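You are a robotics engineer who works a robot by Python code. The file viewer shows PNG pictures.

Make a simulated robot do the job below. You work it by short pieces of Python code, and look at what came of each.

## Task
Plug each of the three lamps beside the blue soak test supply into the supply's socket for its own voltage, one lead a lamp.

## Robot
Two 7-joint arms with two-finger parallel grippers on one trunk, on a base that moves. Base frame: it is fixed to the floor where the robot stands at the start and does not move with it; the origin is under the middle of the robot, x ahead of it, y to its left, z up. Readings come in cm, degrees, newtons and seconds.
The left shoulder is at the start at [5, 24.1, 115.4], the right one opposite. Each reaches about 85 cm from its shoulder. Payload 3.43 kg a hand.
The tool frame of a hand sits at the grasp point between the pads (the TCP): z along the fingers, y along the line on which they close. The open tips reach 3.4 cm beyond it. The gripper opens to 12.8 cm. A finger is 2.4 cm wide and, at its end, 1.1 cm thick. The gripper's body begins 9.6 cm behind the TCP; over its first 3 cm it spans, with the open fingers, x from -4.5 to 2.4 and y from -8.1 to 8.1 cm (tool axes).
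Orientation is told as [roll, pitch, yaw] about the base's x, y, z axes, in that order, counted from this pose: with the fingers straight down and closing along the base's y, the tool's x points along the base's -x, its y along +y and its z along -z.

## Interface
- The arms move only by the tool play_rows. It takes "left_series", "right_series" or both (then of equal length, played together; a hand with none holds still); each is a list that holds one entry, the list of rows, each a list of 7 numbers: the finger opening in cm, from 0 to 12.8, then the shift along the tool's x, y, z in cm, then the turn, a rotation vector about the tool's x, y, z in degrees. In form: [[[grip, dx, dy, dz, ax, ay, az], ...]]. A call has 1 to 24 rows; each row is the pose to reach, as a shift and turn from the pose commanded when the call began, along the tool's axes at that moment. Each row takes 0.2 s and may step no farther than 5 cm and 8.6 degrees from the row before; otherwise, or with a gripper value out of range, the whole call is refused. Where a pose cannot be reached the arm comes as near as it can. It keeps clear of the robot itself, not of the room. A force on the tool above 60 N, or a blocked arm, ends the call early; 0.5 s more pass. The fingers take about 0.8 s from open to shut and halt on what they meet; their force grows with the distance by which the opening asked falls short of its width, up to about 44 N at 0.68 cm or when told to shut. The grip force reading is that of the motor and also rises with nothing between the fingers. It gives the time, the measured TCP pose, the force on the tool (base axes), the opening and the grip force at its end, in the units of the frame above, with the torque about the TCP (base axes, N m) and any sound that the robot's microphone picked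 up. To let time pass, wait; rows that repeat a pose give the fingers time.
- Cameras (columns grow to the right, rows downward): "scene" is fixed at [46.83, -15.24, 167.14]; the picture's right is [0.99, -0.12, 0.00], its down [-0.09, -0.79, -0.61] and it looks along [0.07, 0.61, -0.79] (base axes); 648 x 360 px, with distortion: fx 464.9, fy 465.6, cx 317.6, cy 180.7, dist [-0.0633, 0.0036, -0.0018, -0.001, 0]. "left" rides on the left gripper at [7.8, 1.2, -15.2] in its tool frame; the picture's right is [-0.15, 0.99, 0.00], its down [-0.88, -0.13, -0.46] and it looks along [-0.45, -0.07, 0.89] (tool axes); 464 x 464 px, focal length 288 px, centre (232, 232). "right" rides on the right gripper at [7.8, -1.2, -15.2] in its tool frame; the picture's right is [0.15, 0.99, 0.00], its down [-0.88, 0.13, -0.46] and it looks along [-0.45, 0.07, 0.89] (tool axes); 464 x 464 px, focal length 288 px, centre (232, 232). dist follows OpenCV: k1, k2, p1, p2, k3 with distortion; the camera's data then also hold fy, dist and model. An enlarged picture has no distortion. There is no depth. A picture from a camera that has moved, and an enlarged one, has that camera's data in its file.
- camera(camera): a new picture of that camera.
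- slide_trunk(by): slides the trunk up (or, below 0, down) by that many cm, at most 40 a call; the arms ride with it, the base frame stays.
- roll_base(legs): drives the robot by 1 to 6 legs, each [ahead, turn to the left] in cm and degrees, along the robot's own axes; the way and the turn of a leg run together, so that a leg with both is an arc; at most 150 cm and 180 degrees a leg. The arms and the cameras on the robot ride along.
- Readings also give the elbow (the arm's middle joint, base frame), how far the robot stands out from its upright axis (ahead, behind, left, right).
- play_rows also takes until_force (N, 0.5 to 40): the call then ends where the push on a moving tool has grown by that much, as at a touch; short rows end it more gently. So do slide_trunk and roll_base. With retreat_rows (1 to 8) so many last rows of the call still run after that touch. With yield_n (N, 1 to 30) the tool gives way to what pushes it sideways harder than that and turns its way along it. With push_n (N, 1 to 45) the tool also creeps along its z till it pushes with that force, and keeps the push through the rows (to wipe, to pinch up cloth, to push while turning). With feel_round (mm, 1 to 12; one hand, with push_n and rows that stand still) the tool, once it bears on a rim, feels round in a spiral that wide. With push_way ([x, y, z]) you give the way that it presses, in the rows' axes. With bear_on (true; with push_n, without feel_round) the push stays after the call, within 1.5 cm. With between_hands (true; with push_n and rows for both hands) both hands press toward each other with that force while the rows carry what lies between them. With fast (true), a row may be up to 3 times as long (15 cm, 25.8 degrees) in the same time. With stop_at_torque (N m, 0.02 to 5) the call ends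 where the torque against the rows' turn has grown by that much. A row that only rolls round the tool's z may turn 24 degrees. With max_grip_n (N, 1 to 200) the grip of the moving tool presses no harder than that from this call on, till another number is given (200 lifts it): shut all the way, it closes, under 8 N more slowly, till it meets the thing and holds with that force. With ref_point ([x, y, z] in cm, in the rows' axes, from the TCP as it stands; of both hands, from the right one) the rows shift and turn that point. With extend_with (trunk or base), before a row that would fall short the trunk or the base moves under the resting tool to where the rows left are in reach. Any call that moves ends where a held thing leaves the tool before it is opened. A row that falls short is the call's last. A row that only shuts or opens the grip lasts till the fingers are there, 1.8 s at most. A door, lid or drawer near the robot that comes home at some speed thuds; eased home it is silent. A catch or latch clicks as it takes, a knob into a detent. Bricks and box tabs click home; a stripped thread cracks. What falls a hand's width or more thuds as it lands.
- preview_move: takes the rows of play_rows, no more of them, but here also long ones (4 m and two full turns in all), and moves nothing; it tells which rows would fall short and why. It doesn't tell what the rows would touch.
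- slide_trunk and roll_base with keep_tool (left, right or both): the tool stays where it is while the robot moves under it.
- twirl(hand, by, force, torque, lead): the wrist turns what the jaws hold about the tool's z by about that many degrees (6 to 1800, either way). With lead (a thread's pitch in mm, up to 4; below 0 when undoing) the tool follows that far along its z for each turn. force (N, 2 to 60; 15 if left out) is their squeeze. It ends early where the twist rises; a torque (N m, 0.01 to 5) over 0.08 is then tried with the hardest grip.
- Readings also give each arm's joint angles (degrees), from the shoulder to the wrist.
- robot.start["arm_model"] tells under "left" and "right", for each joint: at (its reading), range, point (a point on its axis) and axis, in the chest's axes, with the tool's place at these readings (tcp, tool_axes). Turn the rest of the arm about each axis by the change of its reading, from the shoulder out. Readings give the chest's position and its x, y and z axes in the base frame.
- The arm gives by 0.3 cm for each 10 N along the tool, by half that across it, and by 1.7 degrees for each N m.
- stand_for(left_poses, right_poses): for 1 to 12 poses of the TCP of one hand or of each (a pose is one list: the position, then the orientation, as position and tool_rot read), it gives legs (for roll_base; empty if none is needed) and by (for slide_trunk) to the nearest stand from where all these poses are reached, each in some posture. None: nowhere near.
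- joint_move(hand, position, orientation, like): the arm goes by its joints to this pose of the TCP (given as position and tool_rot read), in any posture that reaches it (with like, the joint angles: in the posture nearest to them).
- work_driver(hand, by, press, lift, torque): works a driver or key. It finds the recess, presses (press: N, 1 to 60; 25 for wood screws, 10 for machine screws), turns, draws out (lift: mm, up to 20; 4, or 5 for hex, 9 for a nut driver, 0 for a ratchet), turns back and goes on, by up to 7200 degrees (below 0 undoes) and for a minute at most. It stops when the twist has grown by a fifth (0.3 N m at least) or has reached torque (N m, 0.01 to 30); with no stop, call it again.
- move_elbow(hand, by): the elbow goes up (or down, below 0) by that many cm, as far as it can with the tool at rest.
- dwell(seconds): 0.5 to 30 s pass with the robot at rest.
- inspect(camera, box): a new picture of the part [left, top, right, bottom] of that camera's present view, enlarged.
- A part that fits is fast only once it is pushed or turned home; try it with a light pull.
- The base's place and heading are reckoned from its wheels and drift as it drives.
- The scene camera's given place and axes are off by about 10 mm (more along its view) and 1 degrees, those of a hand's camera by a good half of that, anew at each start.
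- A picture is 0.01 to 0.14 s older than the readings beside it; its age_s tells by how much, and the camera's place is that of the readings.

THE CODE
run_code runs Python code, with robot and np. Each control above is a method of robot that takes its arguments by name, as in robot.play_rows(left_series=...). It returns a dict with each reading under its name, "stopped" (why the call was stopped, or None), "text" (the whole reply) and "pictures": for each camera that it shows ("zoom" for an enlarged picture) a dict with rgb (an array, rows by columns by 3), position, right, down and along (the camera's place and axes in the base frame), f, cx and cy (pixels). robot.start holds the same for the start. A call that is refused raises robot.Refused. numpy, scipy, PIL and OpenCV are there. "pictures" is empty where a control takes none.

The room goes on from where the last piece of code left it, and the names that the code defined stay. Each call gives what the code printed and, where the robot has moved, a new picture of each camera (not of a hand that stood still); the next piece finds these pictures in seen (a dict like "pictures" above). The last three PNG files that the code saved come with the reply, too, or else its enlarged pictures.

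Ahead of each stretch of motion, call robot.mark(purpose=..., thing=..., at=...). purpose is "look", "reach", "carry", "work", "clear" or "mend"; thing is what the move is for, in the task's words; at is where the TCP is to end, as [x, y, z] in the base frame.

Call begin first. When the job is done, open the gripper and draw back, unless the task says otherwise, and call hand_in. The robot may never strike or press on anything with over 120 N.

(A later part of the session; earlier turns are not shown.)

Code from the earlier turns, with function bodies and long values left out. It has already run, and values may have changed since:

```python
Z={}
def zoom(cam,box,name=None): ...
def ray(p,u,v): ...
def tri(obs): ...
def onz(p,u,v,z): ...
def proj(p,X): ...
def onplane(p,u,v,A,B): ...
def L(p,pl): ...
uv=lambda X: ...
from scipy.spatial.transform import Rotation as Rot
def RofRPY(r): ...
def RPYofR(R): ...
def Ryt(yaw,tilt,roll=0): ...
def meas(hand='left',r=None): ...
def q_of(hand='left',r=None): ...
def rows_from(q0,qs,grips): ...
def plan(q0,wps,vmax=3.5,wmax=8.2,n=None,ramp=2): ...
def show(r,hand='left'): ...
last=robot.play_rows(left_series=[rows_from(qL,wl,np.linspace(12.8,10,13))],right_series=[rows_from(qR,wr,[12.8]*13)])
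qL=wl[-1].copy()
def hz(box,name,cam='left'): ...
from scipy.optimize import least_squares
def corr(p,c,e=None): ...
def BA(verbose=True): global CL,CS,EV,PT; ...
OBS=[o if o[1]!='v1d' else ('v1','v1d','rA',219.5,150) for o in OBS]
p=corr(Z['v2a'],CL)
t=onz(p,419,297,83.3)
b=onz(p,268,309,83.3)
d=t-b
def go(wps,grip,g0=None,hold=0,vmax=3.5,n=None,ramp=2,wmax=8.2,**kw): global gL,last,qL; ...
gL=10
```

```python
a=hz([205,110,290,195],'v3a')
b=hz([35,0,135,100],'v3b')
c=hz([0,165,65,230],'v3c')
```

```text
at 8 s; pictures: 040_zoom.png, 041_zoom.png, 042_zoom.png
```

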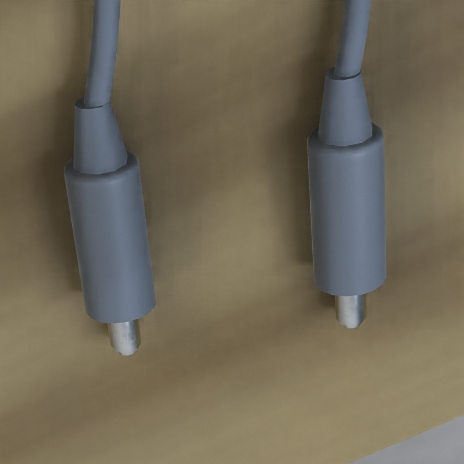

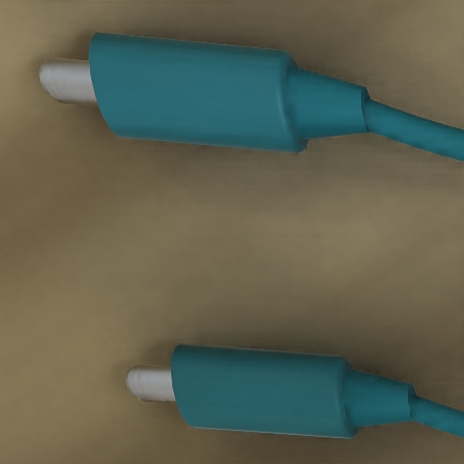

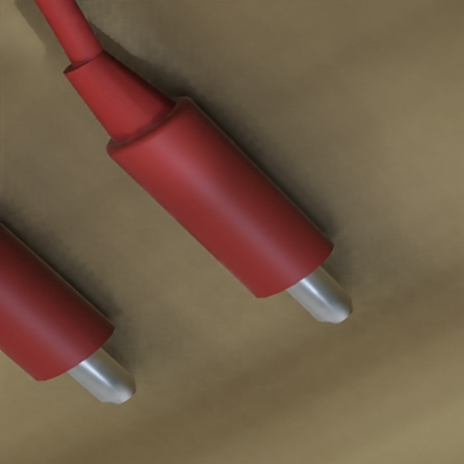

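```python
a=hz([160,200,220,260],'v3f1')
b=hz([250,190,310,250],'v3f2')
c=zoom('scene',[285,195,375,275],'s_f')
```

```text
at 8 s; pictures: 043_zoom.png, 044_zoom.png, 045_zoom.png
```

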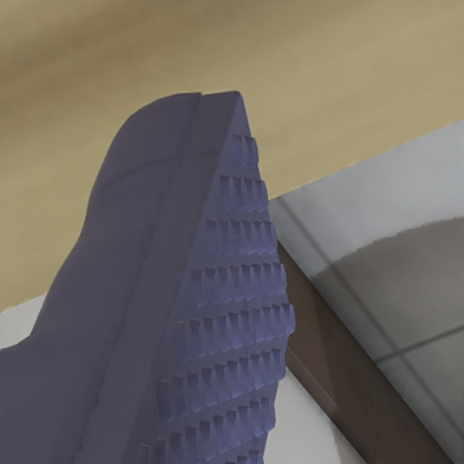

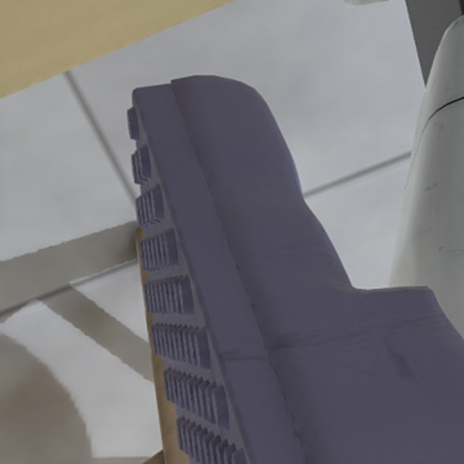

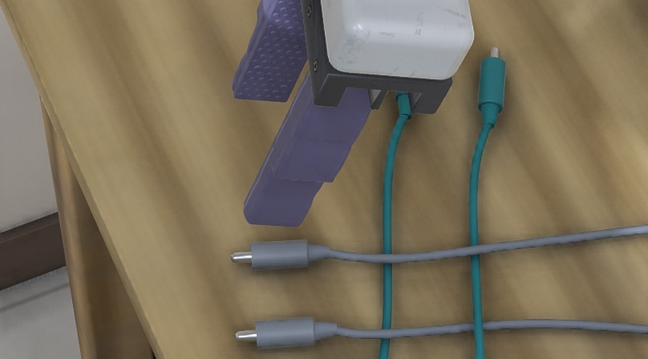

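```python
OBS+=[('v3','v3a','gA',126.5,349),('v3','v3a','gB',351,322),('v3','v3b','t2',44,78),('v3','v3b','t1',129,383),('v3','v3c','rB',343,316),('v3','v3c','rA',126,397)]
BA()
def toolcam(p):
    q=corr(p,CL);t,R=p['tcp'];q=dict(q)
    q.update(position=R.T@(q['position']-t),right=R.T@q['right'],down=R.T@q['down'],along=R.T@q['along']);return q
Z['fing']['tcp']=meas('left',robot.start)
def ony(p,u,v,y):
    o,d=ray(p,u,v);return o+d*(y-o[1])/d[1]
print(toolcam(Z['v3f1'])['position'])
print(onz(toolcam(Z['v3f1']),241,92,3.4),onz(toolcam(Z['v3f2']),132,89,3.4))
print(onz(toolcam(Z['fing']),95,63,3.4),onz(toolcam(Z['fing']),93,147,3.4))
t,R=meas();sp=corr(Z['s_f'],CS)
for u,v in [(233,97),(288,102)]:
    o,d=ray(sp,u,v);o=R.T@(o-t);d=R.T@d;print(o+d*(3.4-o[2])/d[2])
```

```text
CL [-0.026 -0.49  -0.145  0.281  0.34  -0.147] sd [0.133 0.294 0.34  0.131 0.226 0.331]
CS [ 0.453 -0.228  0.19   0.329  0.42   0.431]
cost 3.2890324847111354 max px 0.891180193607795
v1 [-0.013  0.005 -0.003  0.009  0.006  0.004]
v2 [ 0.012  0.003 -0.008 -0.007 -0.004  0.01 ]
v3 [-0.002 -0.008  0.011  0.     0.009 -0.01 ]
L12 [74.481 49.328 86.313] [0.242 0.234 0.528]
L36 [82.98  20.38  86.331] [0.28  0.274 0.537]
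S12 [76.739 41.764 86.27 ] [0.234 0.227 0.529]
S24 [78.09  37.148 86.293] [0.238 0.228 0.531]
S36 [79.458 32.549 86.267] [0.245 0.237 0.532]
S48 [80.757 27.951 86.326] [0.255 0.248 0.533]
gA [51.712 31.697 82.923] [0.074 0.072 0.501]
gB [51.471 27.731 82.94 ] [0.085 0.079 0.499]
rA [50.606 54.639 82.978] [0.151 0.155 0.507]
rB [51.323 50.713 82.979] [0.129 0.144 0.508]
t1 [62.014 42.656 82.936] [0.126 0.144 0.517]
t2 [65.933 41.622 82.944] [0.145 0.162 0.524]
[  8.363   1.291 -15.132]
[ 1.023 -2.557  3.4  ] [1.027 2.735 3.4  ]
[0.941 6.559 3.4  ] [-1.434  6.515  3.4  ]
[-1.09  -2.777  3.4  ]
[ 1.381 -2.725  3.4  ]
at 8 s; pictures: none, as the robot has not moved
```

```python
FO=[('v3f1',241,92,1,-1,5.03),('v3f2',132,89,1,1,5.03),('fing',95,63,1,1,12.8),('fing',93,147,-1,1,12.8)]
ZT=None
def BA(verbose=True):
    global CL,CS,PT,EV
    views=sorted({o[0] for o in OBS}-{'s'});names=sorted({o[2] for o in OBS})
    names=[n for n in names if len({o[0] for o in OBS if o[2]==n})>1]
    X0=[tri([(Z[o[1]],o[3],o[4]) for o in OBS if o[2]==n])[0] for n in names]
    nv=len(views)
    def un(x): return x[:6],x[6:12],dict(zip(views,x[12:12+6*nv].reshape(-1,6))),dict(zip(names,x[12+6*nv:-3].reshape(-1,3)))
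    use=[o for o in OBS if o[2] in names]
    def res(x):
        cl,cs,ev,pt=un(x);out=[];cache={}
        for v,pn,n,u,w in use:
            if pn not in cache: cache[pn]=corr(Z[pn],cs) if v=='s' else corr(Z[pn],cl,ev[v])
            out+=list((proj(cache[pn],pt[n])-[u,w])/1.2)
        hw,dd,dz=x[-3:]
        for pn,u,w,sx,sy,op in FO:
            t,R=Z[pn]['tcp'];X=t+R@[sx*(1.2+hw),sy*(op/2+dd),3.4+dz]
            out+=list((proj(corr(Z[pn],cl),X)-[u,w])/(Z[pn]['f']*0.04/20))
        out+=[hw/.05,dd/.1,dz/.05]
        if ZT is not None: out.append((pt['gA'][2]-ZT-0.7)/.06)
        out+=list(cl/[.5,.5,.5,.6,.6,.6])+list(cs/[1,1,1.5,1,1,1])
        for v in views: out+=list(ev[v]/[.06,.06,.06,.08,.08,.08])
        return np.array(out)
    s=least_squares(res,np.r_[np.zeros(12+6*nv),np.ravel(X0),0,0,0])
    CL,CS,EV,PT=un(s.x);sd=np.sqrt(np.diag(np.linalg.inv(s.jac.T@s.jac)))
    if verbose:
        print('CL',CL,'sd',sd[:6]);print('CS',CS,'fing',s.x[-3:]);print('cost',s.cost,'max px',np.abs(s.fun[:2*len(use)]).max()*1.2)
        for v in views: print(v,EV[v])
        for i,n in enumerate(names): print(n,PT[n],sd[12+6*nv+3*i:][:3])
BA()
print(toolcam(Z['v3f1'])['position'])
zp=PT['gA'][2]
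p=corr(Z['v2a'],CL)
a=[onz(p,u,v,zp) for u,v in [(419,297),(387,300),(300,306),(268,309),(344,282),(348,326)]]
print(a,[np.linalg.norm(x-a[0]) for x in a[:4]],np.linalg.norm(a[4]-a[5]))
p=corr(Z['v3a'],CL)
a=[onz(p,u,v,zp) for u,v in [(65,172),(139,166),(86,312),(156,305)]];print(a,np.linalg.norm(a[0]-a[1]),np.linalg.norm(a[2]-a[3]))
d=a[2]+a[3]-a[0]-a[1];print(np.degrees(np.arctan2(d[1],d[0])))
```

```text
CL [-0.198 -0.686 -0.201  0.18   0.6   -0.457] sd [0.059 0.053 0.153 0.12  0.146 0.208]
CS [ 0.749 -0.129 -0.301  0.369  0.223  0.118] fing [-0.     0.097  0.002]
cost 7.40099503715499 max px 1.1517223420267442
v1 [-0.001 -0.013  0.01  -0.004 -0.006 -0.025]
v2 [-0.007  0.037 -0.002  0.017 -0.     0.017]
v3 [ 0.006 -0.024 -0.009 -0.014 -0.006  0.014]
L12 [74.584 49.647 86.066] [0.194 0.165 0.212]
L36 [83.348 20.538 86.054] [0.219 0.175 0.231]
S12 [76.913 42.044 86.005] [0.188 0.153 0.203]
S24 [78.307 37.403 86.018] [0.193 0.15  0.204]
S36 [79.715 32.778 86.002] [0.198 0.154 0.218]
S48 [81.055 28.153 86.056] [0.204 0.159 0.222]
gA [51.755 31.731 82.625] [0.062 0.059 0.137]
gB [51.54  27.731 82.639] [0.064 0.062 0.134]
rA [50.488 54.823 82.724] [0.11  0.121 0.156]
rB [51.237 50.88  82.717] [0.1   0.117 0.161]
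t1 [62.065 42.846 82.65 ] [0.102 0.103 0.167]
t2 [66.02  41.829 82.659] [0.115 0.113 0.184]
[  8.586   1.15  -15.092]
[array([51.766, 31.642, 82.625]), array([52.73 , 31.596, 82.625]), array([55.343, 31.406, 82.625]), array([56.312, 31.36 , 82.625]), array([53.883, 30.879, 82.625]), array([54.055, 32.22 , 82.625])] [np.float64(0.0), np.float64(0.9651321542913402), np.float64(3.5850704718554085), np.float64(4.5549325958649955)] 1.3525343778533494
[array([55.196, 32.188, 82.625]), array([55.073, 30.973, 82.625]), array([52.605, 32.344, 82.625]), array([52.508, 31.113, 82.625])] 1.2215781035478563 1.234554958949063
176.71781586133048
at 8 s; pictures: none, as the robot has not moved
```

```python
def fw(yaw): return np.array([np.cos(np.radians(yaw)),np.sin(np.radians(yaw)),0])
def lf(yaw): return fw(yaw+90)
yaw=176.5
g=PT['gA']-3.4*fw(yaw);print(g)
robot.mark(purpose='reach',thing='grey lead, first plug',at=[float(g[0]),float(g[1]),85.7])
go([[g[0],g[1],87.3,yaw,15,0]],3.0,vmax=3)
a=hz([190,180,290,280],'v4a')
b=hz([270,170,350,250],'v4b')
```

```text
[55.149 31.523 82.625]
t 9.5 stop None pos [55.23, 31.36, 87.38] rot [-0.1, -15.0, 176.7] F [0.4, 0.1, -0.2] T [-0.01, 0.02, 0.0] w 3.04 gf 0.0 j [-56.1, 138.7, 29.8, 99.3, -57.2, 66.3, 28.4] elb [40.45, 43.86, 127.57] chest [14.78, 0.06, 115.49]
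rows 5 cmd [ 55.149  31.523  87.3   176.5    15.      0.   ]
at 10 s; pictures: scene, left, 047_zoom.png, 048_zoom.png
```

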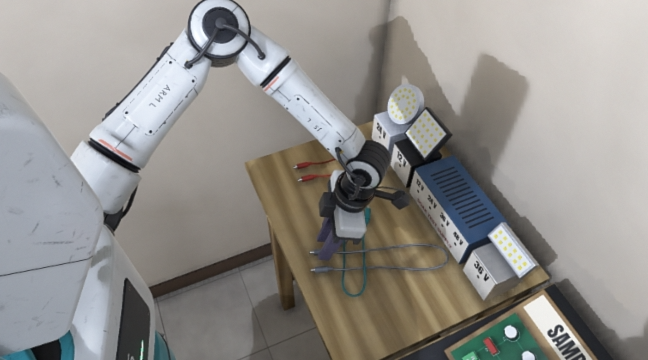

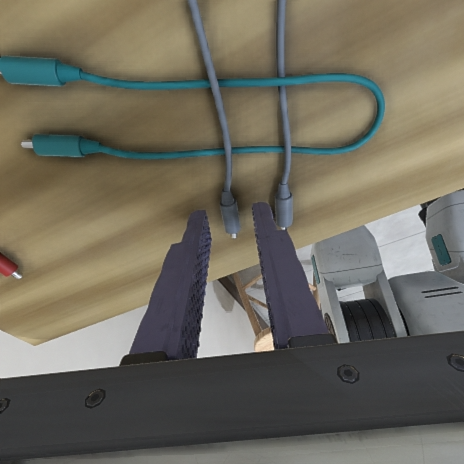

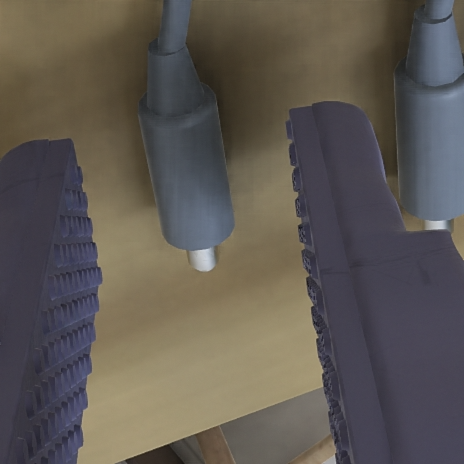

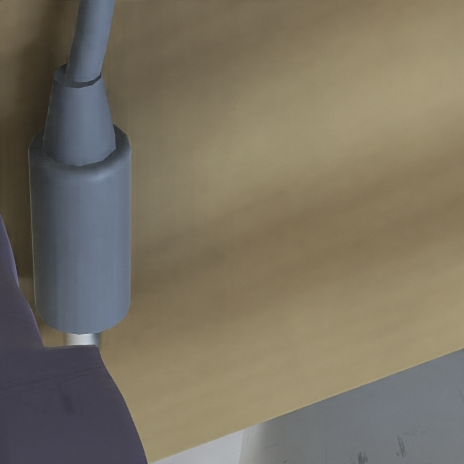

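```python
p=corr(Z['v4a'],CL);t,R=meas()
tip=onz(p,204,265,82.62);print(tip,(tip-t)@fw(yaw),(tip-t)@lf(yaw))
a=[onz(p,u,v,82.62) for u,v in [(139,112),(216,101),(162,232),(234,221)]]
d=a[2]+a[3]-a[0]-a[1];print(np.degrees(np.arctan2(d[1],d[0])),np.linalg.norm(a[0]-a[1]))
print(onz(toolcam(Z['v4a']),72,139,3.4),onz(toolcam(Z['v4a']),289,109,3.4))
```

```text
[51.558 31.711 82.62 ] 3.6862621312503534 -0.12592963855777486
176.70672944833228 1.222268449671838
[ 1.172 -1.668  3.4  ] [1.207 1.572 3.4  ]
at 10 s; pictures: none, as the robot has not moved
```

```python
q=qL.copy();q[:3]+=0.2*fw(yaw)-0.1*lf(yaw);q[2]=85.55
go([q],3.0,n=7,ramp=1,until_force=2.5)
print(last['text'])
```

```text
t 11.3 stop None pos [55.1, 31.54, 85.7] rot [-0.1, -14.9, 176.7] F [1.0, 0.8, 0.5] T [-0.02, -0.02, 0.01] w 3.04 gf 0.0 j [-58.2, 139.0, 29.3, 99.0, -58.1, 64.0, 28.5] elb [40.72, 44.07, 126.21] chest [14.77, 0.06, 115.49]
rows 7 cmd [ 54.956  31.635  85.55  176.5    15.      0.   ]
clock: 11.3
left_position: [55.1, 31.54, 85.7]
left_tool_rot: [-0.1, -14.9, 176.7]
left_force: [1.0, 0.8, 0.5]
left_ft_torque: [-0.02, -0.02, 0.01]
left_gripper_width: 3.04
left_finger_force: 0.0
left_joint angles: [-58.2, 139.0, 29.3, 99.0, -58.1, 64.0, 28.5]
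left_elbow: [40.72, 44.07, 126.21]
right_position: [48.03, -21.02, 113.97]
right_tool_rot: [0.0, -0.1, 0.2]
right_force: [0.1, -0.1, -0.2]
right_ft_torque: [0.03, 0.04, 0.02]
right_gripper_width: 12.79
right_finger_force: 0.0
right_joint angles: [124.3, 51.8, -85.4, 115.7, -55.9, 107.8, -109.7]
right_elbow: [37.06, -47.01, 127.22]
left joints allow a turn about the tool's z of: [200.0, -150.0]
trunk travel left (down, up): [-32.5, 7.6]
robot x, y, heading: [14.44, 0.24, 0.0]
stands out: [54.6, 28.0, 51.1, 53.3]
chest position: [14.77, 0.06, 115.49]
chest axes: [[1.0, 0.0037, 0.0], [-0.0037, 1.0, 0.0], [0.0, 0.0, 1.0]]
at 11 s; pictures: scene, left
```

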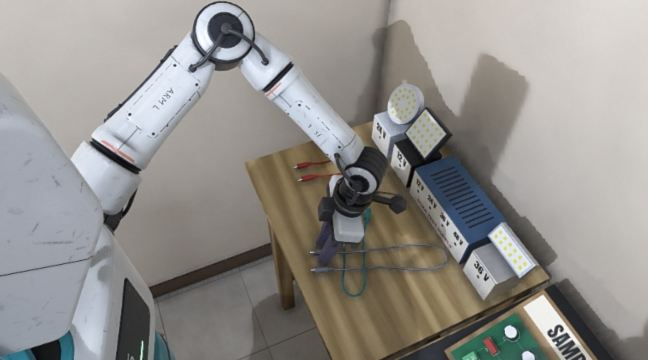

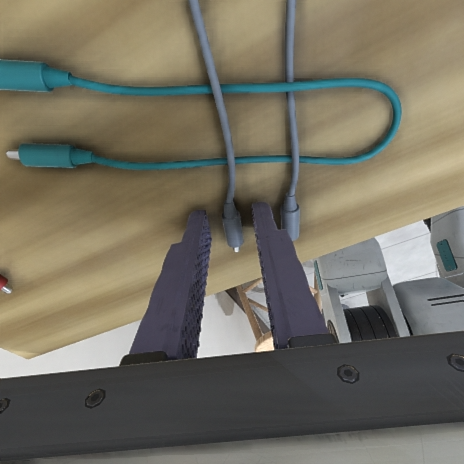

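```python
a=hz([190,180,290,280],'v5a')
b=hz([0,110,100,210],'v5b')
c=zoom('scene',[298,232,352,282],'s_g')
```

```text
at 11 s; pictures: 052_zoom.png, 053_zoom.png, 054_zoom.png
```

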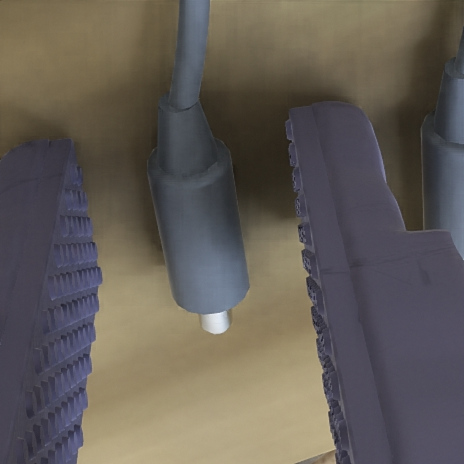

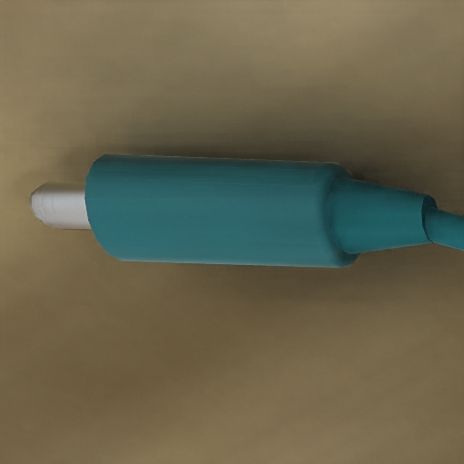

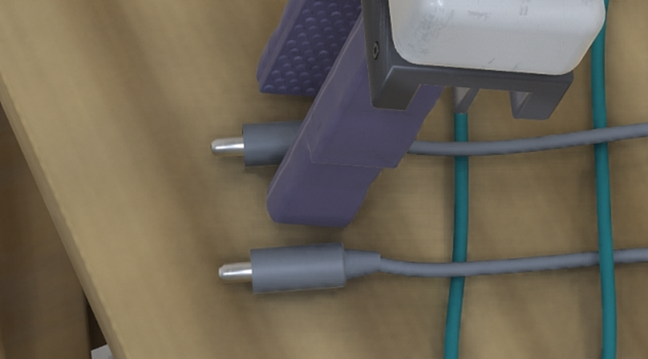

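```python
p=corr(Z['v5a'],CL);t,R=meas()
for zc in (82.45,82.62,82.8):
    print(zc,[(round(float((X-t)@fw(yaw)),2),round(float((X-t)@lf(yaw)),2)) for X in (onz(p,217,327,zc),onz(p,211,314,zc+.61),onz(p,190,177,zc+.55))],np.linalg.norm(onz(p,148,175,zc)-onz(p,232,162,zc)))
sp=corr(Z['s_g'],CS)
for u,v in [(259,91)]:
    o,d=ray(sp,u,v);o=R.T@(o-t);d=R.T@d;print(o+d*(-1.6-o[1])/d[1])
print([(onz(sp,u,v,82.62)-t)@fw(yaw) for u,v in [(211,147),(244,146)]])
def grip(g,n=1,**kw):
    global last,gL
    last=robot.play_rows(left_series=[[[g,0,0,0,0,0,0]]*n],**kw);gL=g;show(last)
```

```text
82.45 [(3.84, -0.01), (2.92, -0.03), (0.14, -0.01)] 1.2766478323548174
82.62 [(3.67, 0.0), (2.75, -0.02), (0.0, 0.01)] 1.262792705996781
82.8 [(3.49, 0.01), (2.57, -0.0), (-0.14, 0.02)] 1.2481225722059242
[-1.091 -1.6    3.199]
[np.float64(3.365377132855934), np.float64(2.4114500105692076)]
at 11 s; pictures: none, as the robot has not moved
```

```python
grip(0)
a=hz([190,180,290,280],'v6a')
```

```text
t 12.0 stop None pos [55.1, 31.55, 85.68] rot [-0.1, -14.9, 176.4] F [0.1, 0.4, 0.1] T [-0.02, -0.04, -0.01] w 1.11 gf 44.0 j [-58.2, 139.0, 29.3, 99.0, -58.2, 64.0, 28.3] elb [40.72, 44.07, 126.21] chest [14.78, 0.06, 115.49]
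at 12 s; pictures: scene, left, 056_zoom.png
```

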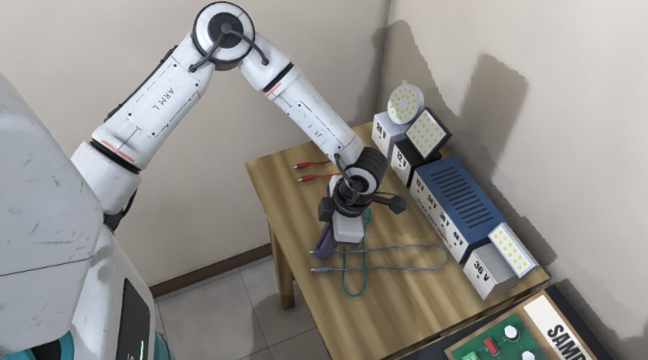

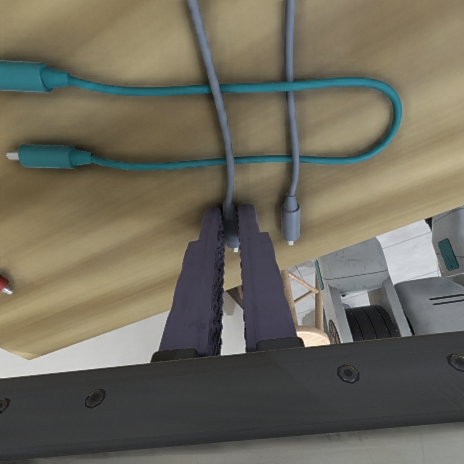

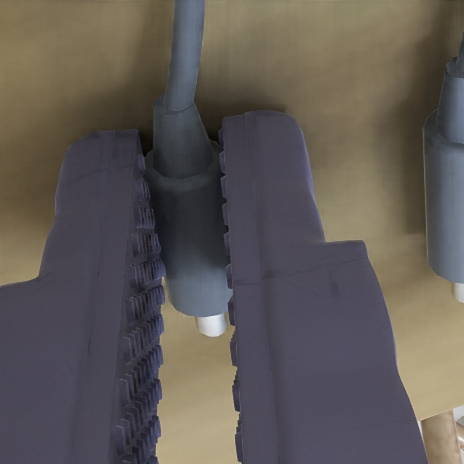

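```python
YI=16.8;TF=3.55;ZI=85.62+3.40
def pre(name,d,dl=0,dz=0):
    X=PT[name]-(TF+d)*fw(YI)+dl*lf(YI);return [X[0],X[1],ZI+dz,YI,15,0]
robot.mark(purpose='carry',thing='grey lead, plug for the 36 V lamp',at=[float(x) for x in pre('L36',-0.95)[:3]])
go([[56,31,92,170,15,0],[65,19,100,95,15,0],[72,17,93,40,15,0],pre('L36',3)],0,g0=0,ramp=1)
a=hz([180,210,300,330],'v7a')
```

```text
t 14.2 stop None pos [61.42, 22.7, 99.01] rot [0.0, -14.9, 125.2] F [0.5, -0.5, -0.5] T [0.0, -0.01, 0.02] w 1.11 gf 43.9 j [-66.4, 146.7, 67.4, 89.5, -71.2, 96.4, -4.2] elb [44.42, 39.87, 125.35] chest [14.79, 0.06, 115.42]
rows 22 cmd [77.077 18.645 89.02  16.8   15.     0.   ]
at 14 s; pictures: scene, left, 059_zoom.png
```

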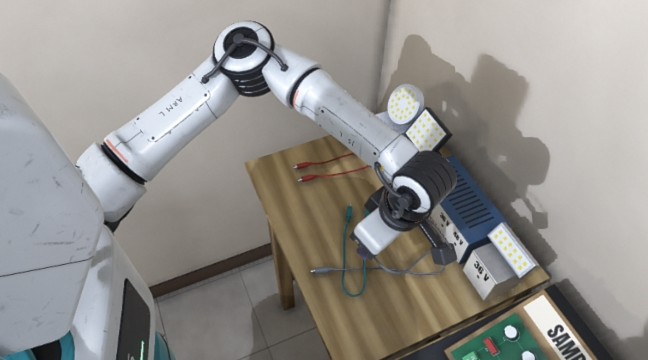

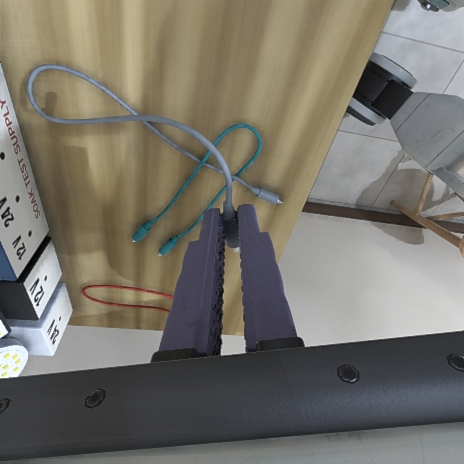

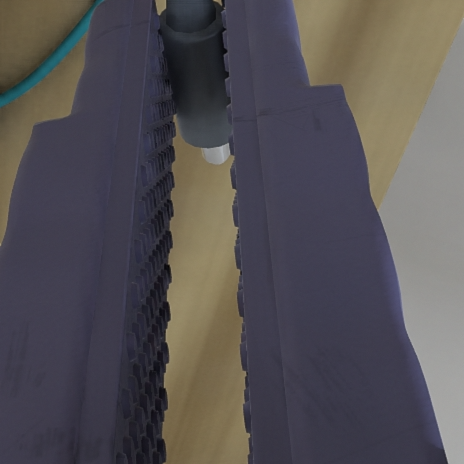

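```python
print(last['text'][:900])
AM=robot.start['arm_model']['left']
at=np.array(AM['at']);RG=np.array(AM['range']);PP=np.array(AM['point']);AX=np.array(AM['axis']);AX=AX/np.linalg.norm(AX,axis=1)[:,None]
def fk(j):
    R=np.eye(3);t=np.zeros(3);el=None
    for i in range(7):
        if i==3: el=R@PP[3]+t
        Ri=Rot.from_rotvec(AX[i]*np.radians(j[i]-at[i])).as_matrix()
        t=t+R@(PP[i]-Ri@PP[i]);R=R@Ri
    return R@AM['tcp']+t,R@np.array(AM['tool_axes']).T,el
def ik(q,chest,head,j0):
    Rc=Rot.from_euler('z',head,degrees=True).as_matrix();pt=Rc.T@(np.array(q[:3])-chest);Rt=Rc.T@Ryt(*q[3:])
    def res(j):
        p,R,_=fk(j);m=np.minimum(j-RG[:,0],RG[:,1]-j)
        return np.r_[(p-pt)*10,Rot.from_matrix(Rt.T@R).as_rotvec(degrees=True)*5,np.maximum(0,25-m)*.03,(j-j0)*.001]
    s=least_squares(res,np.clip(j0,RG[:,0]+.1,RG[:,1]-.1),bounds=(RG[:,0],RG[:,1]))
    return s.x,np.linalg.norm(s.fun[:6]),np.minimum(s.x-RG[:,0],RG[:,1]-s.x).min()
j0=np.array(last['left_joint angles']);ch=np.array(last['chest position'])
print(fk(j0)[0]+ch,last['left_position'])
PT['L24']=PT['L12']+9.5*lf(YI)
T={k:pre(k,-1) for k in ['L36','S36','S24','S12','L12','L24']}
T.update({'preL36':pre('L36',3),'mid':[65,19,100,95,15,0],'mid2':[72,17,93,40,15,0],'upL36':pre('L36',2,0,8),'gB':[55,27.6,85.6,178,15,0],'t2':[65.5,38.4,85.6,80,15,0],'t1':[61.5,39.4,85.6,80,15,0],'rA':[54,55.5,85.6,190,15,0],'rB':[54.6,51.4,85.6,190,15,0]})
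for head in (-15,-22,-30):
    print('head',head)
    for k,q in T.items():
        j,e,m=ik(q,ch,head,np.array([-50,135,40,90,-60,70,q[3]-head-140.]));print(' ',k,np.round(j),round(e,2),round(m,1))
```

```text
clock: 14.2
left_position: [61.42, 22.7, 99.01]
left_tool_rot: [0.0, -14.9, 125.2]
left_force: [0.5, -0.5, -0.5]
left_ft_torque: [0.0, -0.01, 0.02]
left_gripper_width: 1.11
left_finger_force: 43.9
left_joint angles: [-66.4, 146.7, 67.4, 89.5, -71.2, 96.4, -4.2]
left_elbow: [44.42, 39.87, 125.35]
left hand out of reach, approached as far as the arm can: row 9 (row 9: joint 1, 2 at its end (1 is at the shoulder); short by 1.8 cm and 8.0 degrees)
right_position: [48.04, -21.03, 113.96]
right_tool_rot: [0.0, -0.1, 0.2]
right_force: [0.4, -0.1, 0.3]
right_ft_torque: [-0.01, 0.03, 0.0]
right_gripper_width: 12.79
right_finger_force: 0.1
right_joint angles: [124.3, 51.7, -85.4, 115.6, -55.8, 107.9, -109.7]
right_elbow: [36.99, -46.96, 127.28]
left joints allow a turn about the tool's z of: [160.0, -170.0]
trunk travel left (down, up): [-32.5, 7.6]
robot x, y, heading: [14.45, 0.24, 0.0]
stands o
[61.57  22.711 98.97 ] [61.42, 22.7, 99.01]
head -15
  L36 [ -63.  142.   36.   79.  -74.   53. -116.] 0.01 2.8
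  S36 [ -50.  128.   21.   89.  -76.   49. -126.] 0.0 16.2
  S24 [ -43.  123.   13.   90.  -75.   48. -132.] 0.0 22.7
  S12 [ -41.  110.   20.   89.  -85.   56. -137.] 0.0 25.0
  L12 [ -30.   95.   19.   85.  -93.   66. -150.] 0.0 22.5
  L24 [ -41.   84.   41.   74.  -97.   73. -167.] 0.01 5.0
  preL36 [ -60.  140.   36.   90.  -80.   54. -107.] 0.01 6.3
  mid [-49. 136.  49. 102. -71.  89. -25.] 0.0 11.3
  mid2 [-55. 139.  42. 100. -82.  67. -76.] 0.01 7.7
  upL36 [ -54.  138.   42.   88.  -76.   65. -113.] 0.0 9.4
  gB [-41. 119.  14. 115. -68.  64.  42.] 0.0 25.0
  t2 [-41. 115.  13. 104. -92.  65. -55.] 0.0 25.0
  t1 [-28. 121.  -6. 113. -90.  56. -52.] 0.0 26.4
  rA [-14. 115. -37.  81. -49.  65.  -5.] 0.0 32.0
  rB [-14. 116. -33.  88. -51.  63.   3.] 0.0 30.5
head -22
  L36 [ -55.  133.   28.   88.  -78.   52. -113.] 0.0 11.0
  S36 [ -41.  108.   22.   95.  -91.   60. -123.] 0.0 25.0
  S24 [ -41.   95.   31.   95.  -99.   70. -131.] 0.0 25.0
  S12 [ -41.   85.   39.   94. -104.   76. -139.] 0.0 25.0
  L12 [ -42.   74.   49.   89. -108.   82. -154.] 0.0 18.1
  L24 [ -44.   70.   58.   77. -109.   83. -171.] 0.01 0.7
  preL36 [ -51.  130.   27.   98.  -84.   53. -104.] 0.0 14.7
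  mid [-42. 125.  42. 109. -73.  91. -22.] 0.0 21.9
  mid2 [-48. 129.  34. 107. -85.  68. -73.] 0.0 17.8
  upL36 [ -45.  127.   35.   95.  -80.   67. -110.] 0.0 20.1
  gB [-41.  87.  29. 120. -87.  90.  48.] 0.0 24.2
  t2 [-22. 122. -18. 109. -85.  51. -55.] 0.0 25.0
  t1 [-11. 122. -30. 117. -90.  50. -52.] 0.0 24.9
  rA [ -51.   63.   61.   83. -107.  109.    2.] 0.0 5.8
  rB [ -51.   63.   59.   90. -104.  109.   10.] 0.0 6.0
head -30
  L36 [ -41.  122.   14.   95.  -82.   52. -110.] 0.0 24.9
  S36 [ -14.  122.  -25.  100.  -74.   40. -127.] 0.0 25.2
  S24 [ -41.   72.   48.  100. -113.   86. -137.] 0.0 24.9
  S12 [ -41.   66.   54.   98. -115.   90. -146.] 0.0 24.9
  L12 [ -45.   60.   64.   91. -116.   91. -160.] 0.0 11.6
  L24 [ -66.   60.   77.   79. -105.   80. -172.] 5.47 0.0
  preL36 [ -41.  112.   22.  105.  -94.   62. -101.] 0.0 25.0
  mid [-20. 119.  19. 116. -72.  90. -21.] 0.0 25.0
  mid2 [-34. 116.  22. 114. -90.  73. -71.] 0.0 29.9
  upL36 [ -32.  111.   27.  103.  -88.   75. -108.] 0.0 33.7
  gB [-50.  65.  46. 124. -96. 105.  45.] 0.0 10.2
  t2 [ -1. 122. -43. 114. -87.  47. -56.] 0.0 24.8
  t1 [ 14. 122. -57. 121. -94.  50. -53.] 0.0 23.1
  rA [ -55.   52.   73.   83. -113.  113.   -4.] 0.0 1.8
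  rB [ -56.   51.   71.   91. -109.  113.    5.] 0.0 1.8
at 14 s; pictures: none, as the robot has not moved
```

```python
for dz in (0,-8):
  for head in (-16,-19,-22):
    out=[]
    for k in ('L36','preL36','L24','rA'):
        q=T[k];best=None
        for js in ([-50,135,40,90,-60,70],[0,110,-20,80,-70,55],[60,90,-60,80,-70,70]):
            j,e,m=ik(q,ch+[0,0,dz],head,np.array(js+[max(-160,q[3]-head-160.)]))
            if e<.1 and (best is None or m>best[0]): best=(round(m,1),np.round(j).astype(int).tolist())
        out.append((k,best))
    print(dz,head,out)
vp=seen['left']
print([onz(corr(vp,CL),u,v,0) for u,v in [(392,203),(408,157)]])
```

```text
0 -16 [('L36', (np.float64(30.3), [77, 50, -77, 81, -112, 85, -118])), ('preL36', (np.float64(27.7), [75, 54, -75, 92, -113, 87, -111])), ('L24', (np.float64(5.2), [69, 95, -79, 75, -89, 67, -167])), ('rA', (np.float64(37.7), [3, 109, -44, 81, -60, 71, -1]))]
0 -19 [('L36', (np.float64(29.9), [75, 56, -75, 84, -112, 85, -116])), ('preL36', (np.float64(27.5), [73, 59, -73, 95, -113, 87, -110])), ('L24', (np.float64(4.4), [80, 100, -89, 76, -89, 67, -168])), ('rA', (np.float64(34.7), [8, 112, -55, 82, -55, 67, -4]))]
0 -22 [('L36', (np.float64(29.7), [73, 61, -73, 88, -112, 85, -116])), ('preL36', (np.float64(27.7), [71, 64, -71, 98, -112, 87, -109])), ('L24', (np.float64(3.4), [84, 105, -93, 77, -89, 67, -169])), ('rA', (np.float64(36.3), [51, 110, -82, 83, -72, 79, 1]))]
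-8 -16 [('L36', (np.float64(24.9), [91, 51, -84, 80, -104, 90, -118])), ('preL36', (np.float64(24.9), [94, 54, -88, 91, -101, 90, -111])), ('L24', (np.float64(4.5), [47, 97, -46, 75, -89, 78, -168])), ('rA', (np.float64(30.9), [11, 116, -44, 83, -58, 80, -1]))]
-8 -19 [('L36', (np.float64(24.9), [92, 56, -85, 84, -103, 90, -117])), ('preL36', (np.float64(24.9), [95, 60, -89, 95, -101, 90, -110])), ('L24', (np.float64(3.7), [69, 101, -66, 76, -90, 79, -168])), ('rA', (np.float64(27.8), [16, 119, -53, 84, -55, 78, -4]))]
-8 -22 [('L36', (np.float64(24.9), [93, 62, -86, 87, -103, 90, -116])), ('preL36', (np.float64(24.9), [97, 65, -91, 98, -101, 90, -109])), ('L24', (np.float64(2.8), [73, 106, -72, 77, -89, 79, -169])), ('rA', (np.float64(25.1), [21, 122, -61, 84, -53, 76, -6]))]
[array([-44.968,  47.263,  -0.   ]), array([-31.561,  26.596,   0.   ])]
at 14 s; pictures: none, as the robot has not moved
```

```python
last=robot.roll_base(legs=[[0,-20]],keep_tool='left')
print(last['text'])
qL=q_of('left')
def pv(wps,**kw):
    w=plan(qL,wps,**kw);t=robot.preview_move(left_series=[rows_from(qL,w,[gL]*len(w))])['text'];print(len(w),t);return 'every row is in reach' in t
pv([[66,18.5,100,90,15,0],[72,17,93.5,40,15,0],pre('L36',3)],ramp=1)
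```

```text
clock: 17.8
left_position: [61.68, 22.41, 98.93]
left_tool_rot: [0.0, -14.8, 124.3]
left_force: [0.1, 0.1, 0.6]
left_ft_torque: [0.02, 0.0, 0.02]
left_gripper_width: 1.11
left_finger_force: 43.9
left_joint angles: [-55.7, 113.8, 60.6, 110.6, -75.4, 102.5, 5.5]
left_elbow: [48.56, 42.62, 122.2]
right_position: [38.36, -31.36, 113.76]
right_tool_rot: [0.0, 0.0, -20.8]
right_force: [-0.4, -0.1, 0.2]
right_ft_torque: [0.01, -0.02, -0.02]
right_gripper_width: 12.79
right_finger_force: 0.1
right_joint angles: [123.9, 51.8, -84.8, 115.6, -55.9, 108.2, -109.2]
right_elbow: [18.67, -52.03, 126.95]
trunk travel left (down, up): [-32.4, 7.7]
robot x, y, heading: [14.62, 0.08, -20.2]
stands out: [47.6, 28.0, 58.7, 53.4]
chest position: [14.8, 0.0, 115.26]
chest axes: [[0.9372, -0.3488, 0.0], [0.3488, 0.9372, -0.0001], [0.0, 0.0001, 1.0]]
15 every row is in reach
at 18 s; pictures: scene, right, left
```

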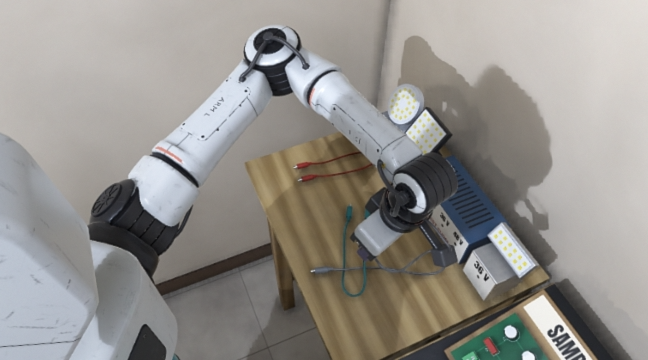

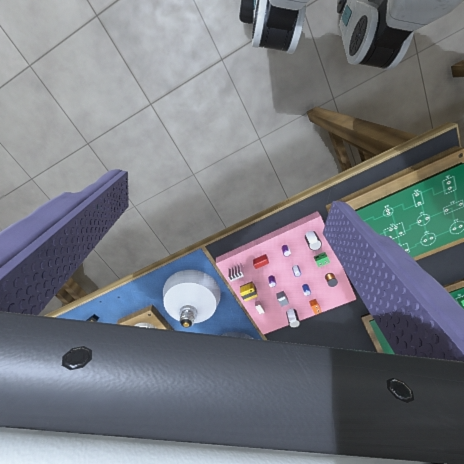

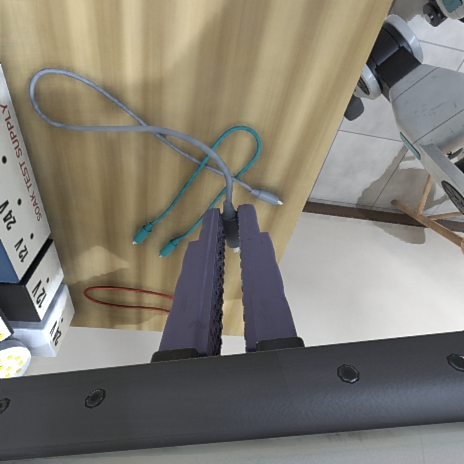

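```python
a=hz([0,145,105,250],'v8a')
b=hz([10,260,80,330],'v8b')
c=hz([120,205,185,270],'v8c')
```

```text
at 18 s; pictures: 064_zoom.png, 065_zoom.png, 066_zoom.png
```

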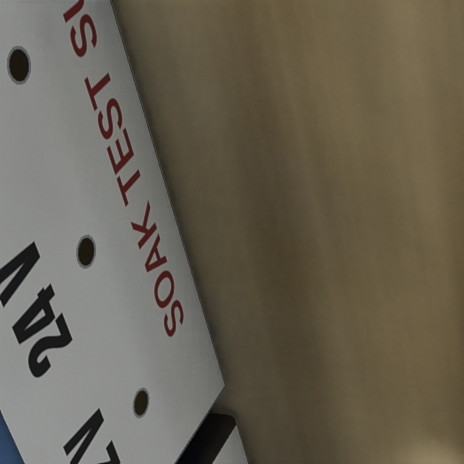

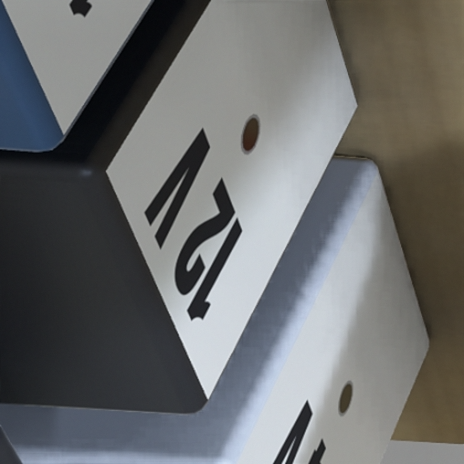

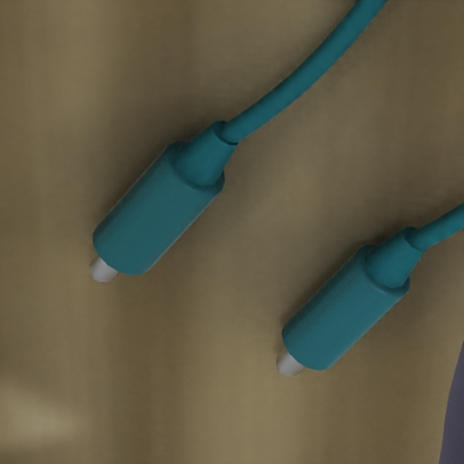

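```python
OBS+=[('v8','v8a','S36',19,65.5),('v8','v8a','S24',86,252),('v8','v8a','S12',141,402.5),('v8','v8b','L12',251,134),('v8','v8b','L24',346,398),('v8','v8c','t2',98,275),('v8','v8c','t1',285,369),
('v5','v5b','t1',34,203),('v5','v5a','gA',217,325),('v4','v4a','gA',204,263)]
FO+=[('v4a',72,139,1,-1,3.02),('v4a',289,109,1,1,3.02)]
BA()
go([[66,18.5,100,90,15,0],[72,17,93.5,40,15,0],pre('L36',3)],0,g0=0,ramp=1)
a=hz([180,210,300,330],'v9a')
```

```text
CL [-0.153 -0.697 -0.092  0.236  0.524 -0.172] sd [0.046 0.045 0.116 0.092 0.119 0.17 ]
CS [ 0.372 -0.253 -0.448  0.258  0.462  0.502] fing [0.004 0.09  0.007]
cost 23.29893852358085 max px 1.4710347609012047
v1 [-0.007 -0.027 -0.    -0.004  0.025 -0.025]
v2 [-0.019 -0.002  0.023  0.011  0.015 -0.056]
v3 [ 0.005 -0.052  0.046 -0.016  0.034 -0.05 ]
v4 [ 0.022 -0.    -0.02  -0.001 -0.022 -0.001]
v5 [ 0.04  -0.035 -0.094 -0.037 -0.05   0.002]
v8 [-0.043  0.117  0.045  0.081  0.015  0.125]
L12 [74.754 49.539 85.879] [0.118 0.119 0.128]
L24 [72.03  58.659 86.066] [0.138 0.234 0.186]
L36 [83.336 20.324 85.787] [0.149 0.129 0.169]
S12 [77.011 41.922 85.767] [0.11  0.112 0.126]
S24 [78.385 37.261 85.758] [0.108 0.111 0.125]
S36 [79.76  32.588 85.699] [0.111 0.118 0.138]
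S48 [81.074 27.966 85.814] [0.142 0.121 0.166]
gA [51.686 31.682 82.602] [0.05  0.038 0.091]
gB [51.446 27.689 82.595] [0.051 0.041 0.095]
rA [50.565 54.778 82.642] [0.093 0.085 0.108]
rB [51.294 50.824 82.65 ] [0.084 0.086 0.114]
t1 [62.06  42.748 82.576] [0.075 0.074 0.111]
t2 [66.021 41.729 82.529] [0.079 0.081 0.123]
t 21.3 stop None pos [76.96, 18.3, 89.01] rot [0.0, -15.2, 16.7] F [-0.9, 0.1, 0.5] T [-0.02, -0.01, -0.01] w 1.11 gf 44.4 j [-56.6, 129.9, 35.1, 96.3, -86.6, 56.9, -103.5] elb [52.88, 36.05, 125.34] chest [14.8, -0.03, 115.25]
rows 15 cmd [77.066 18.431 89.02  16.8   15.     0.   ]
at 21 s; pictures: scene, left, 068_zoom.png
```

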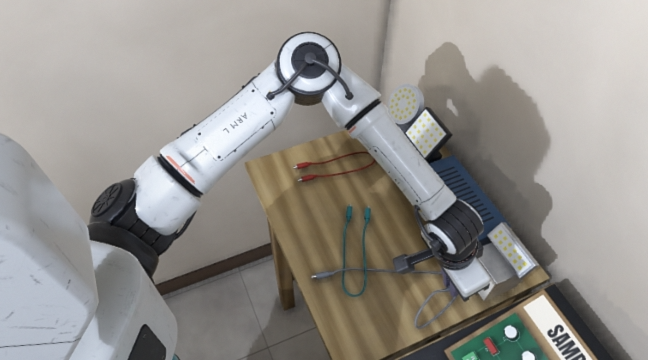

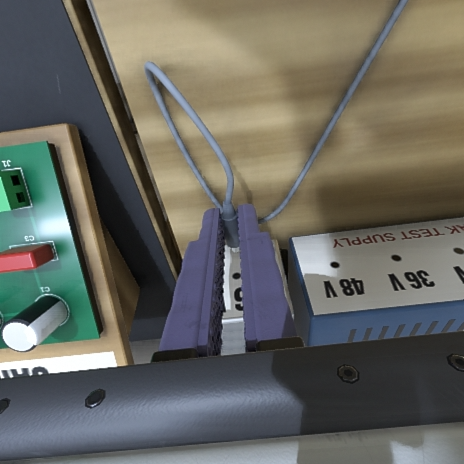

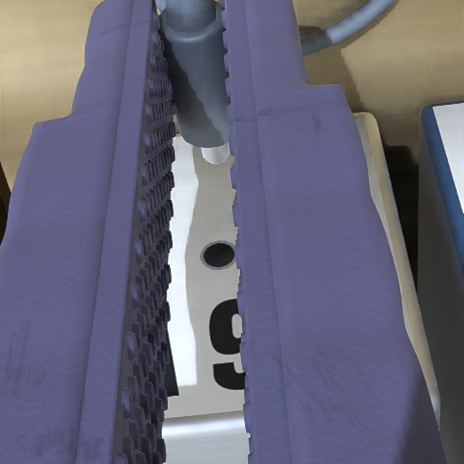

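```python
a=hz([195,205,275,285],'v9b')
b=hz([285,205,464,384],'v9c')
c=hz([320,215,410,305],'v9d')
```

```text
at 21 s; pictures: 070_zoom.png, 071_zoom.png, 072_zoom.png
```

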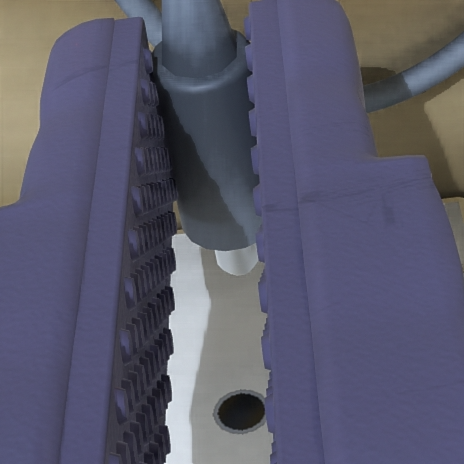

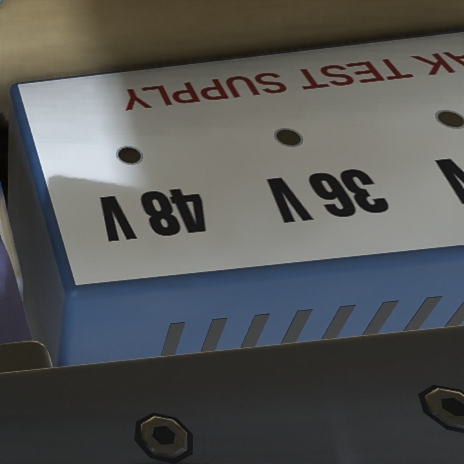

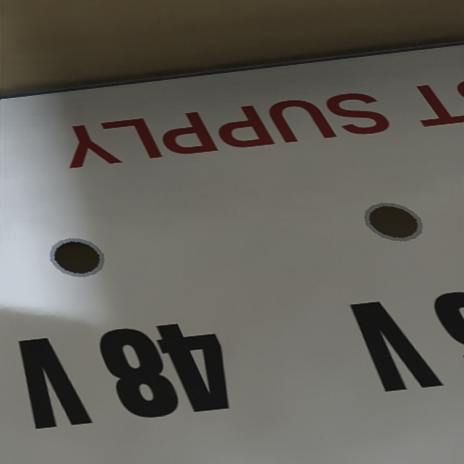

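```python
OBS+=[('v9','v9b','L36',241,411.5),('v9','v9d','S48',77,257.5),('v9','v9d','S36',393.5,221.5),('v9','v9c','S24',451,119.5)]
OLD={'v1','v2','v3','v4','v5'}
def BA(verbose=True):
    global CL,CS,PT,EV,COV
    views=sorted({o[0] for o in OBS}-{'s'});names=sorted({o[2] for o in OBS})
    names=[n for n in names if len({o[0] for o in OBS if o[2]==n})>1]
    X0=[tri([(Z[o[1]],o[3],o[4]) for o in OBS if o[2]==n])[0] for n in names]
    nv=len(views)
    def un(x): return x[:6],x[6:12],dict(zip(views,x[12:12+6*nv].reshape(-1,6))),dict(zip(names,x[12+6*nv:-8].reshape(-1,3)))
    use=[o for o in OBS if o[2] in names]
    def res(x):
        cl,cs,ev,pt=un(x);out=[];cache={}
        hw,dd,dz,bx,by,ba,zp,dh=x[-8:]
        for v,pn,n,u,w in use:
            if pn not in cache:
                if v=='s': cache[pn]=corr(Z[pn],cs)
                else:
                    e=ev[v].copy()
                    if v in OLD:
                        r_=np.array(Z[pn]['position'])-[14.8,0,0];e+=[bx-np.radians(ba)*r_[1],by+np.radians(ba)*r_[0],0,0,0,ba]
                    cache[pn]=corr(Z[pn],cl,e)
            out+=list((proj(cache[pn],pt[n])-[u,w])/(0.8 if n[0] in 'LS' else max(1.2,cache[pn]['f']*.03/np.linalg.norm(pt[n]-cache[pn]['position']))))
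        for pn,u,w,sx,sy,op in FO:
            t,R=Z[pn]['tcp'];X=t+R@[sx*(1.2+hw),sy*(op/2+dd),3.4+dz]
            out+=list((proj(corr(Z[pn],cl),X)-[u,w])/(Z[pn]['f']*0.04/20))
        out+=[hw/.05,dd/.1,dz/.05,bx/.3,by/.3,ba/.4]
        for n in names: out.append((pt[n][2]-zp-dh)/(.01 if n[0]=='S' else .1) if n[0] in 'LS' else (pt[n][2]-zp)/.03)
        out+=list(cl/[.5,.5,.5,.6,.6,.6])+list(cs/[1,1,1.5,1,1,1])
        for v in views: out+=list(ev[v]/[.06,.06,.06,.08,.08,.08])
        return np.array(out)
    s=least_squares(res,np.r_[np.zeros(12+6*nv),np.ravel(X0),0,0,0,0,0,0,82.6,3.3])
    CL,CS,EV,PT=un(s.x);sd=np.sqrt(np.diag(np.linalg.inv(s.jac.T@s.jac)))
    if verbose:
        print('CL',CL,'sd',sd[:6]);print('CS',CS,'extra',s.x[-8:],sd[-8:]);print('cost',s.cost,'max',np.abs(s.fun[:2*len(use)]).max())
        for v in views: print(v,EV[v])
        for i,n in enumerate(names): print(n,PT[n],sd[12+6*nv+3*i:][:3])
BA()
t,R=meas();p=corr(Z['v9b'],CL)
for dz in (-2.9,-3.0,-3.1,-3.2):
    a=onz(p,237.5,265,t[2]+dz)-t;b=onz(p,241,411.5,t[2]+dz)-t
    print(dz,'pin',a@fw(YI),a@lf(YI),'sock',b@fw(YI),b@lf(YI))
p=corr(Z['v9d'],CL);a=onz(p,0,99,82);b=onz(p,463,45,82);d=b-a;print(np.degrees(np.arctan2(d[1],d[0]))-90,(a-PT['S48'])@fw(YI))
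```

```text
CL [-0.133 -0.679 -0.132  0.26   0.477 -0.237] sd [0.042 0.044 0.087 0.085 0.112 0.141]
CS [ 0.381  0.152 -0.285  0.323  0.618  0.714] extra [ 0.001  0.096  0.001 -0.144 -0.121 -0.468 82.748  3.355] [0.022 0.021 0.049 0.118 0.14  0.12  0.082 0.046]
cost 15.068851512668786 max 0.9842157860291442
v1 [ 0.021 -0.009  0.019 -0.011 -0.046 -0.016]
v2 [-0.003  0.046  0.02   0.037 -0.026  0.021]
v3 [-0.032 -0.03   0.042 -0.021  0.04  -0.014]
v4 [-0.004  0.009  0.005  0.005  0.005 -0.004]
v5 [ 0.012 -0.021 -0.048 -0.015 -0.026  0.013]
v8 [ 0.016 -0.033 -0.024 -0.065 -0.02   0.014]
v9 [-0.011  0.038 -0.014  0.034  0.018  0.005]
L12 [74.832 48.846 86.102] [0.101 0.095 0.095]
L24 [72.179 58.069 86.134] [0.125 0.157 0.117]
L36 [83.176 19.713 86.142] [0.093 0.07  0.109]
S12 [77.012 41.214 86.102] [0.085 0.085 0.092]
S24 [78.347 36.586 86.104] [0.077 0.08  0.092]
S36 [79.664 31.954 86.103] [0.071 0.074 0.092]
S48 [81.011 27.341 86.105] [0.072 0.071 0.092]
gA [51.848 31.265 82.743] [0.081 0.089 0.081]
gB [51.583 27.292 82.743] [0.079 0.088 0.084]
rA [50.873 54.32  82.757] [0.122 0.11  0.085]
rB [51.566 50.387 82.753] [0.114 0.109 0.086]
t1 [62.259 42.212 82.745] [0.085 0.08  0.085]
t2 [66.188 41.154 82.747] [0.082 0.076 0.086]
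-2.9 pin 3.4969214861127926 -0.18146942937208516 sock 6.422946651311936 -0.5021976825053818
-3.0 pin 3.5991935786512244 -0.1893914082611106 sock 6.544625253396897 -0.5122468529101533
-3.1 pin 3.7014656711896556 -0.19731338715013616 sock 6.666303855481857 -0.5222960233149281
-3.2 pin 3.803737763728101 -0.2052353660391657 sock 6.787982457566834 -0.5323451937197001
16.137804853313497 0.4210247628262172
at 21 s; pictures: none, as the robot has not moved
```

```python
p=corr(Z['v9b'],CL);zc=t[2]-2.93
a=onz(p,237.5,265,zc);b=onz(p,200,82,zc+.44);c=onz(p,241,411.5,zc+.05)
d=a-b;print('plug heading',np.degrees(np.arctan2(d[1],d[0])),(b-t)@lf(16.7))
f1=onz(toolcam(Z['v9b']),144,18,3.4);f2=onz(toolcam(Z['v6a']),221,117,3.4);print(f1,f2,ony(toolcam(Z['v9b']),237.5,265,-.1))
YI=16.1
q=qL.copy();q[:3]+=(c-a)-0.5*fw(YI);q[3]=16.7
go([q],0,g0=0,n=3,ramp=1)
a=hz([195,205,275,285],'v10')
```

```text
plug heading 17.01052677524179 -0.19645532743882868
[ 1.061 -0.798  3.4  ] [1.169 0.722 3.4  ] [-1.909 -0.1    2.515]
t 22.1 stop None pos [79.35, 18.55, 88.9] rot [0.0, -15.0, 16.6] F [0.1, 0.4, 0.0] T [0.01, 0.02, -0.02] w 1.11 gf 44.7 j [-59.1, 131.6, 36.4, 89.8, -83.4, 56.6, -108.4] elb [53.77, 35.2, 124.95] chest [14.81, -0.01, 115.25]
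rows 3 cmd [79.425 18.819 89.07  16.7   15.     0.   ]
at 22 s; pictures: scene, left, 074_zoom.png
```

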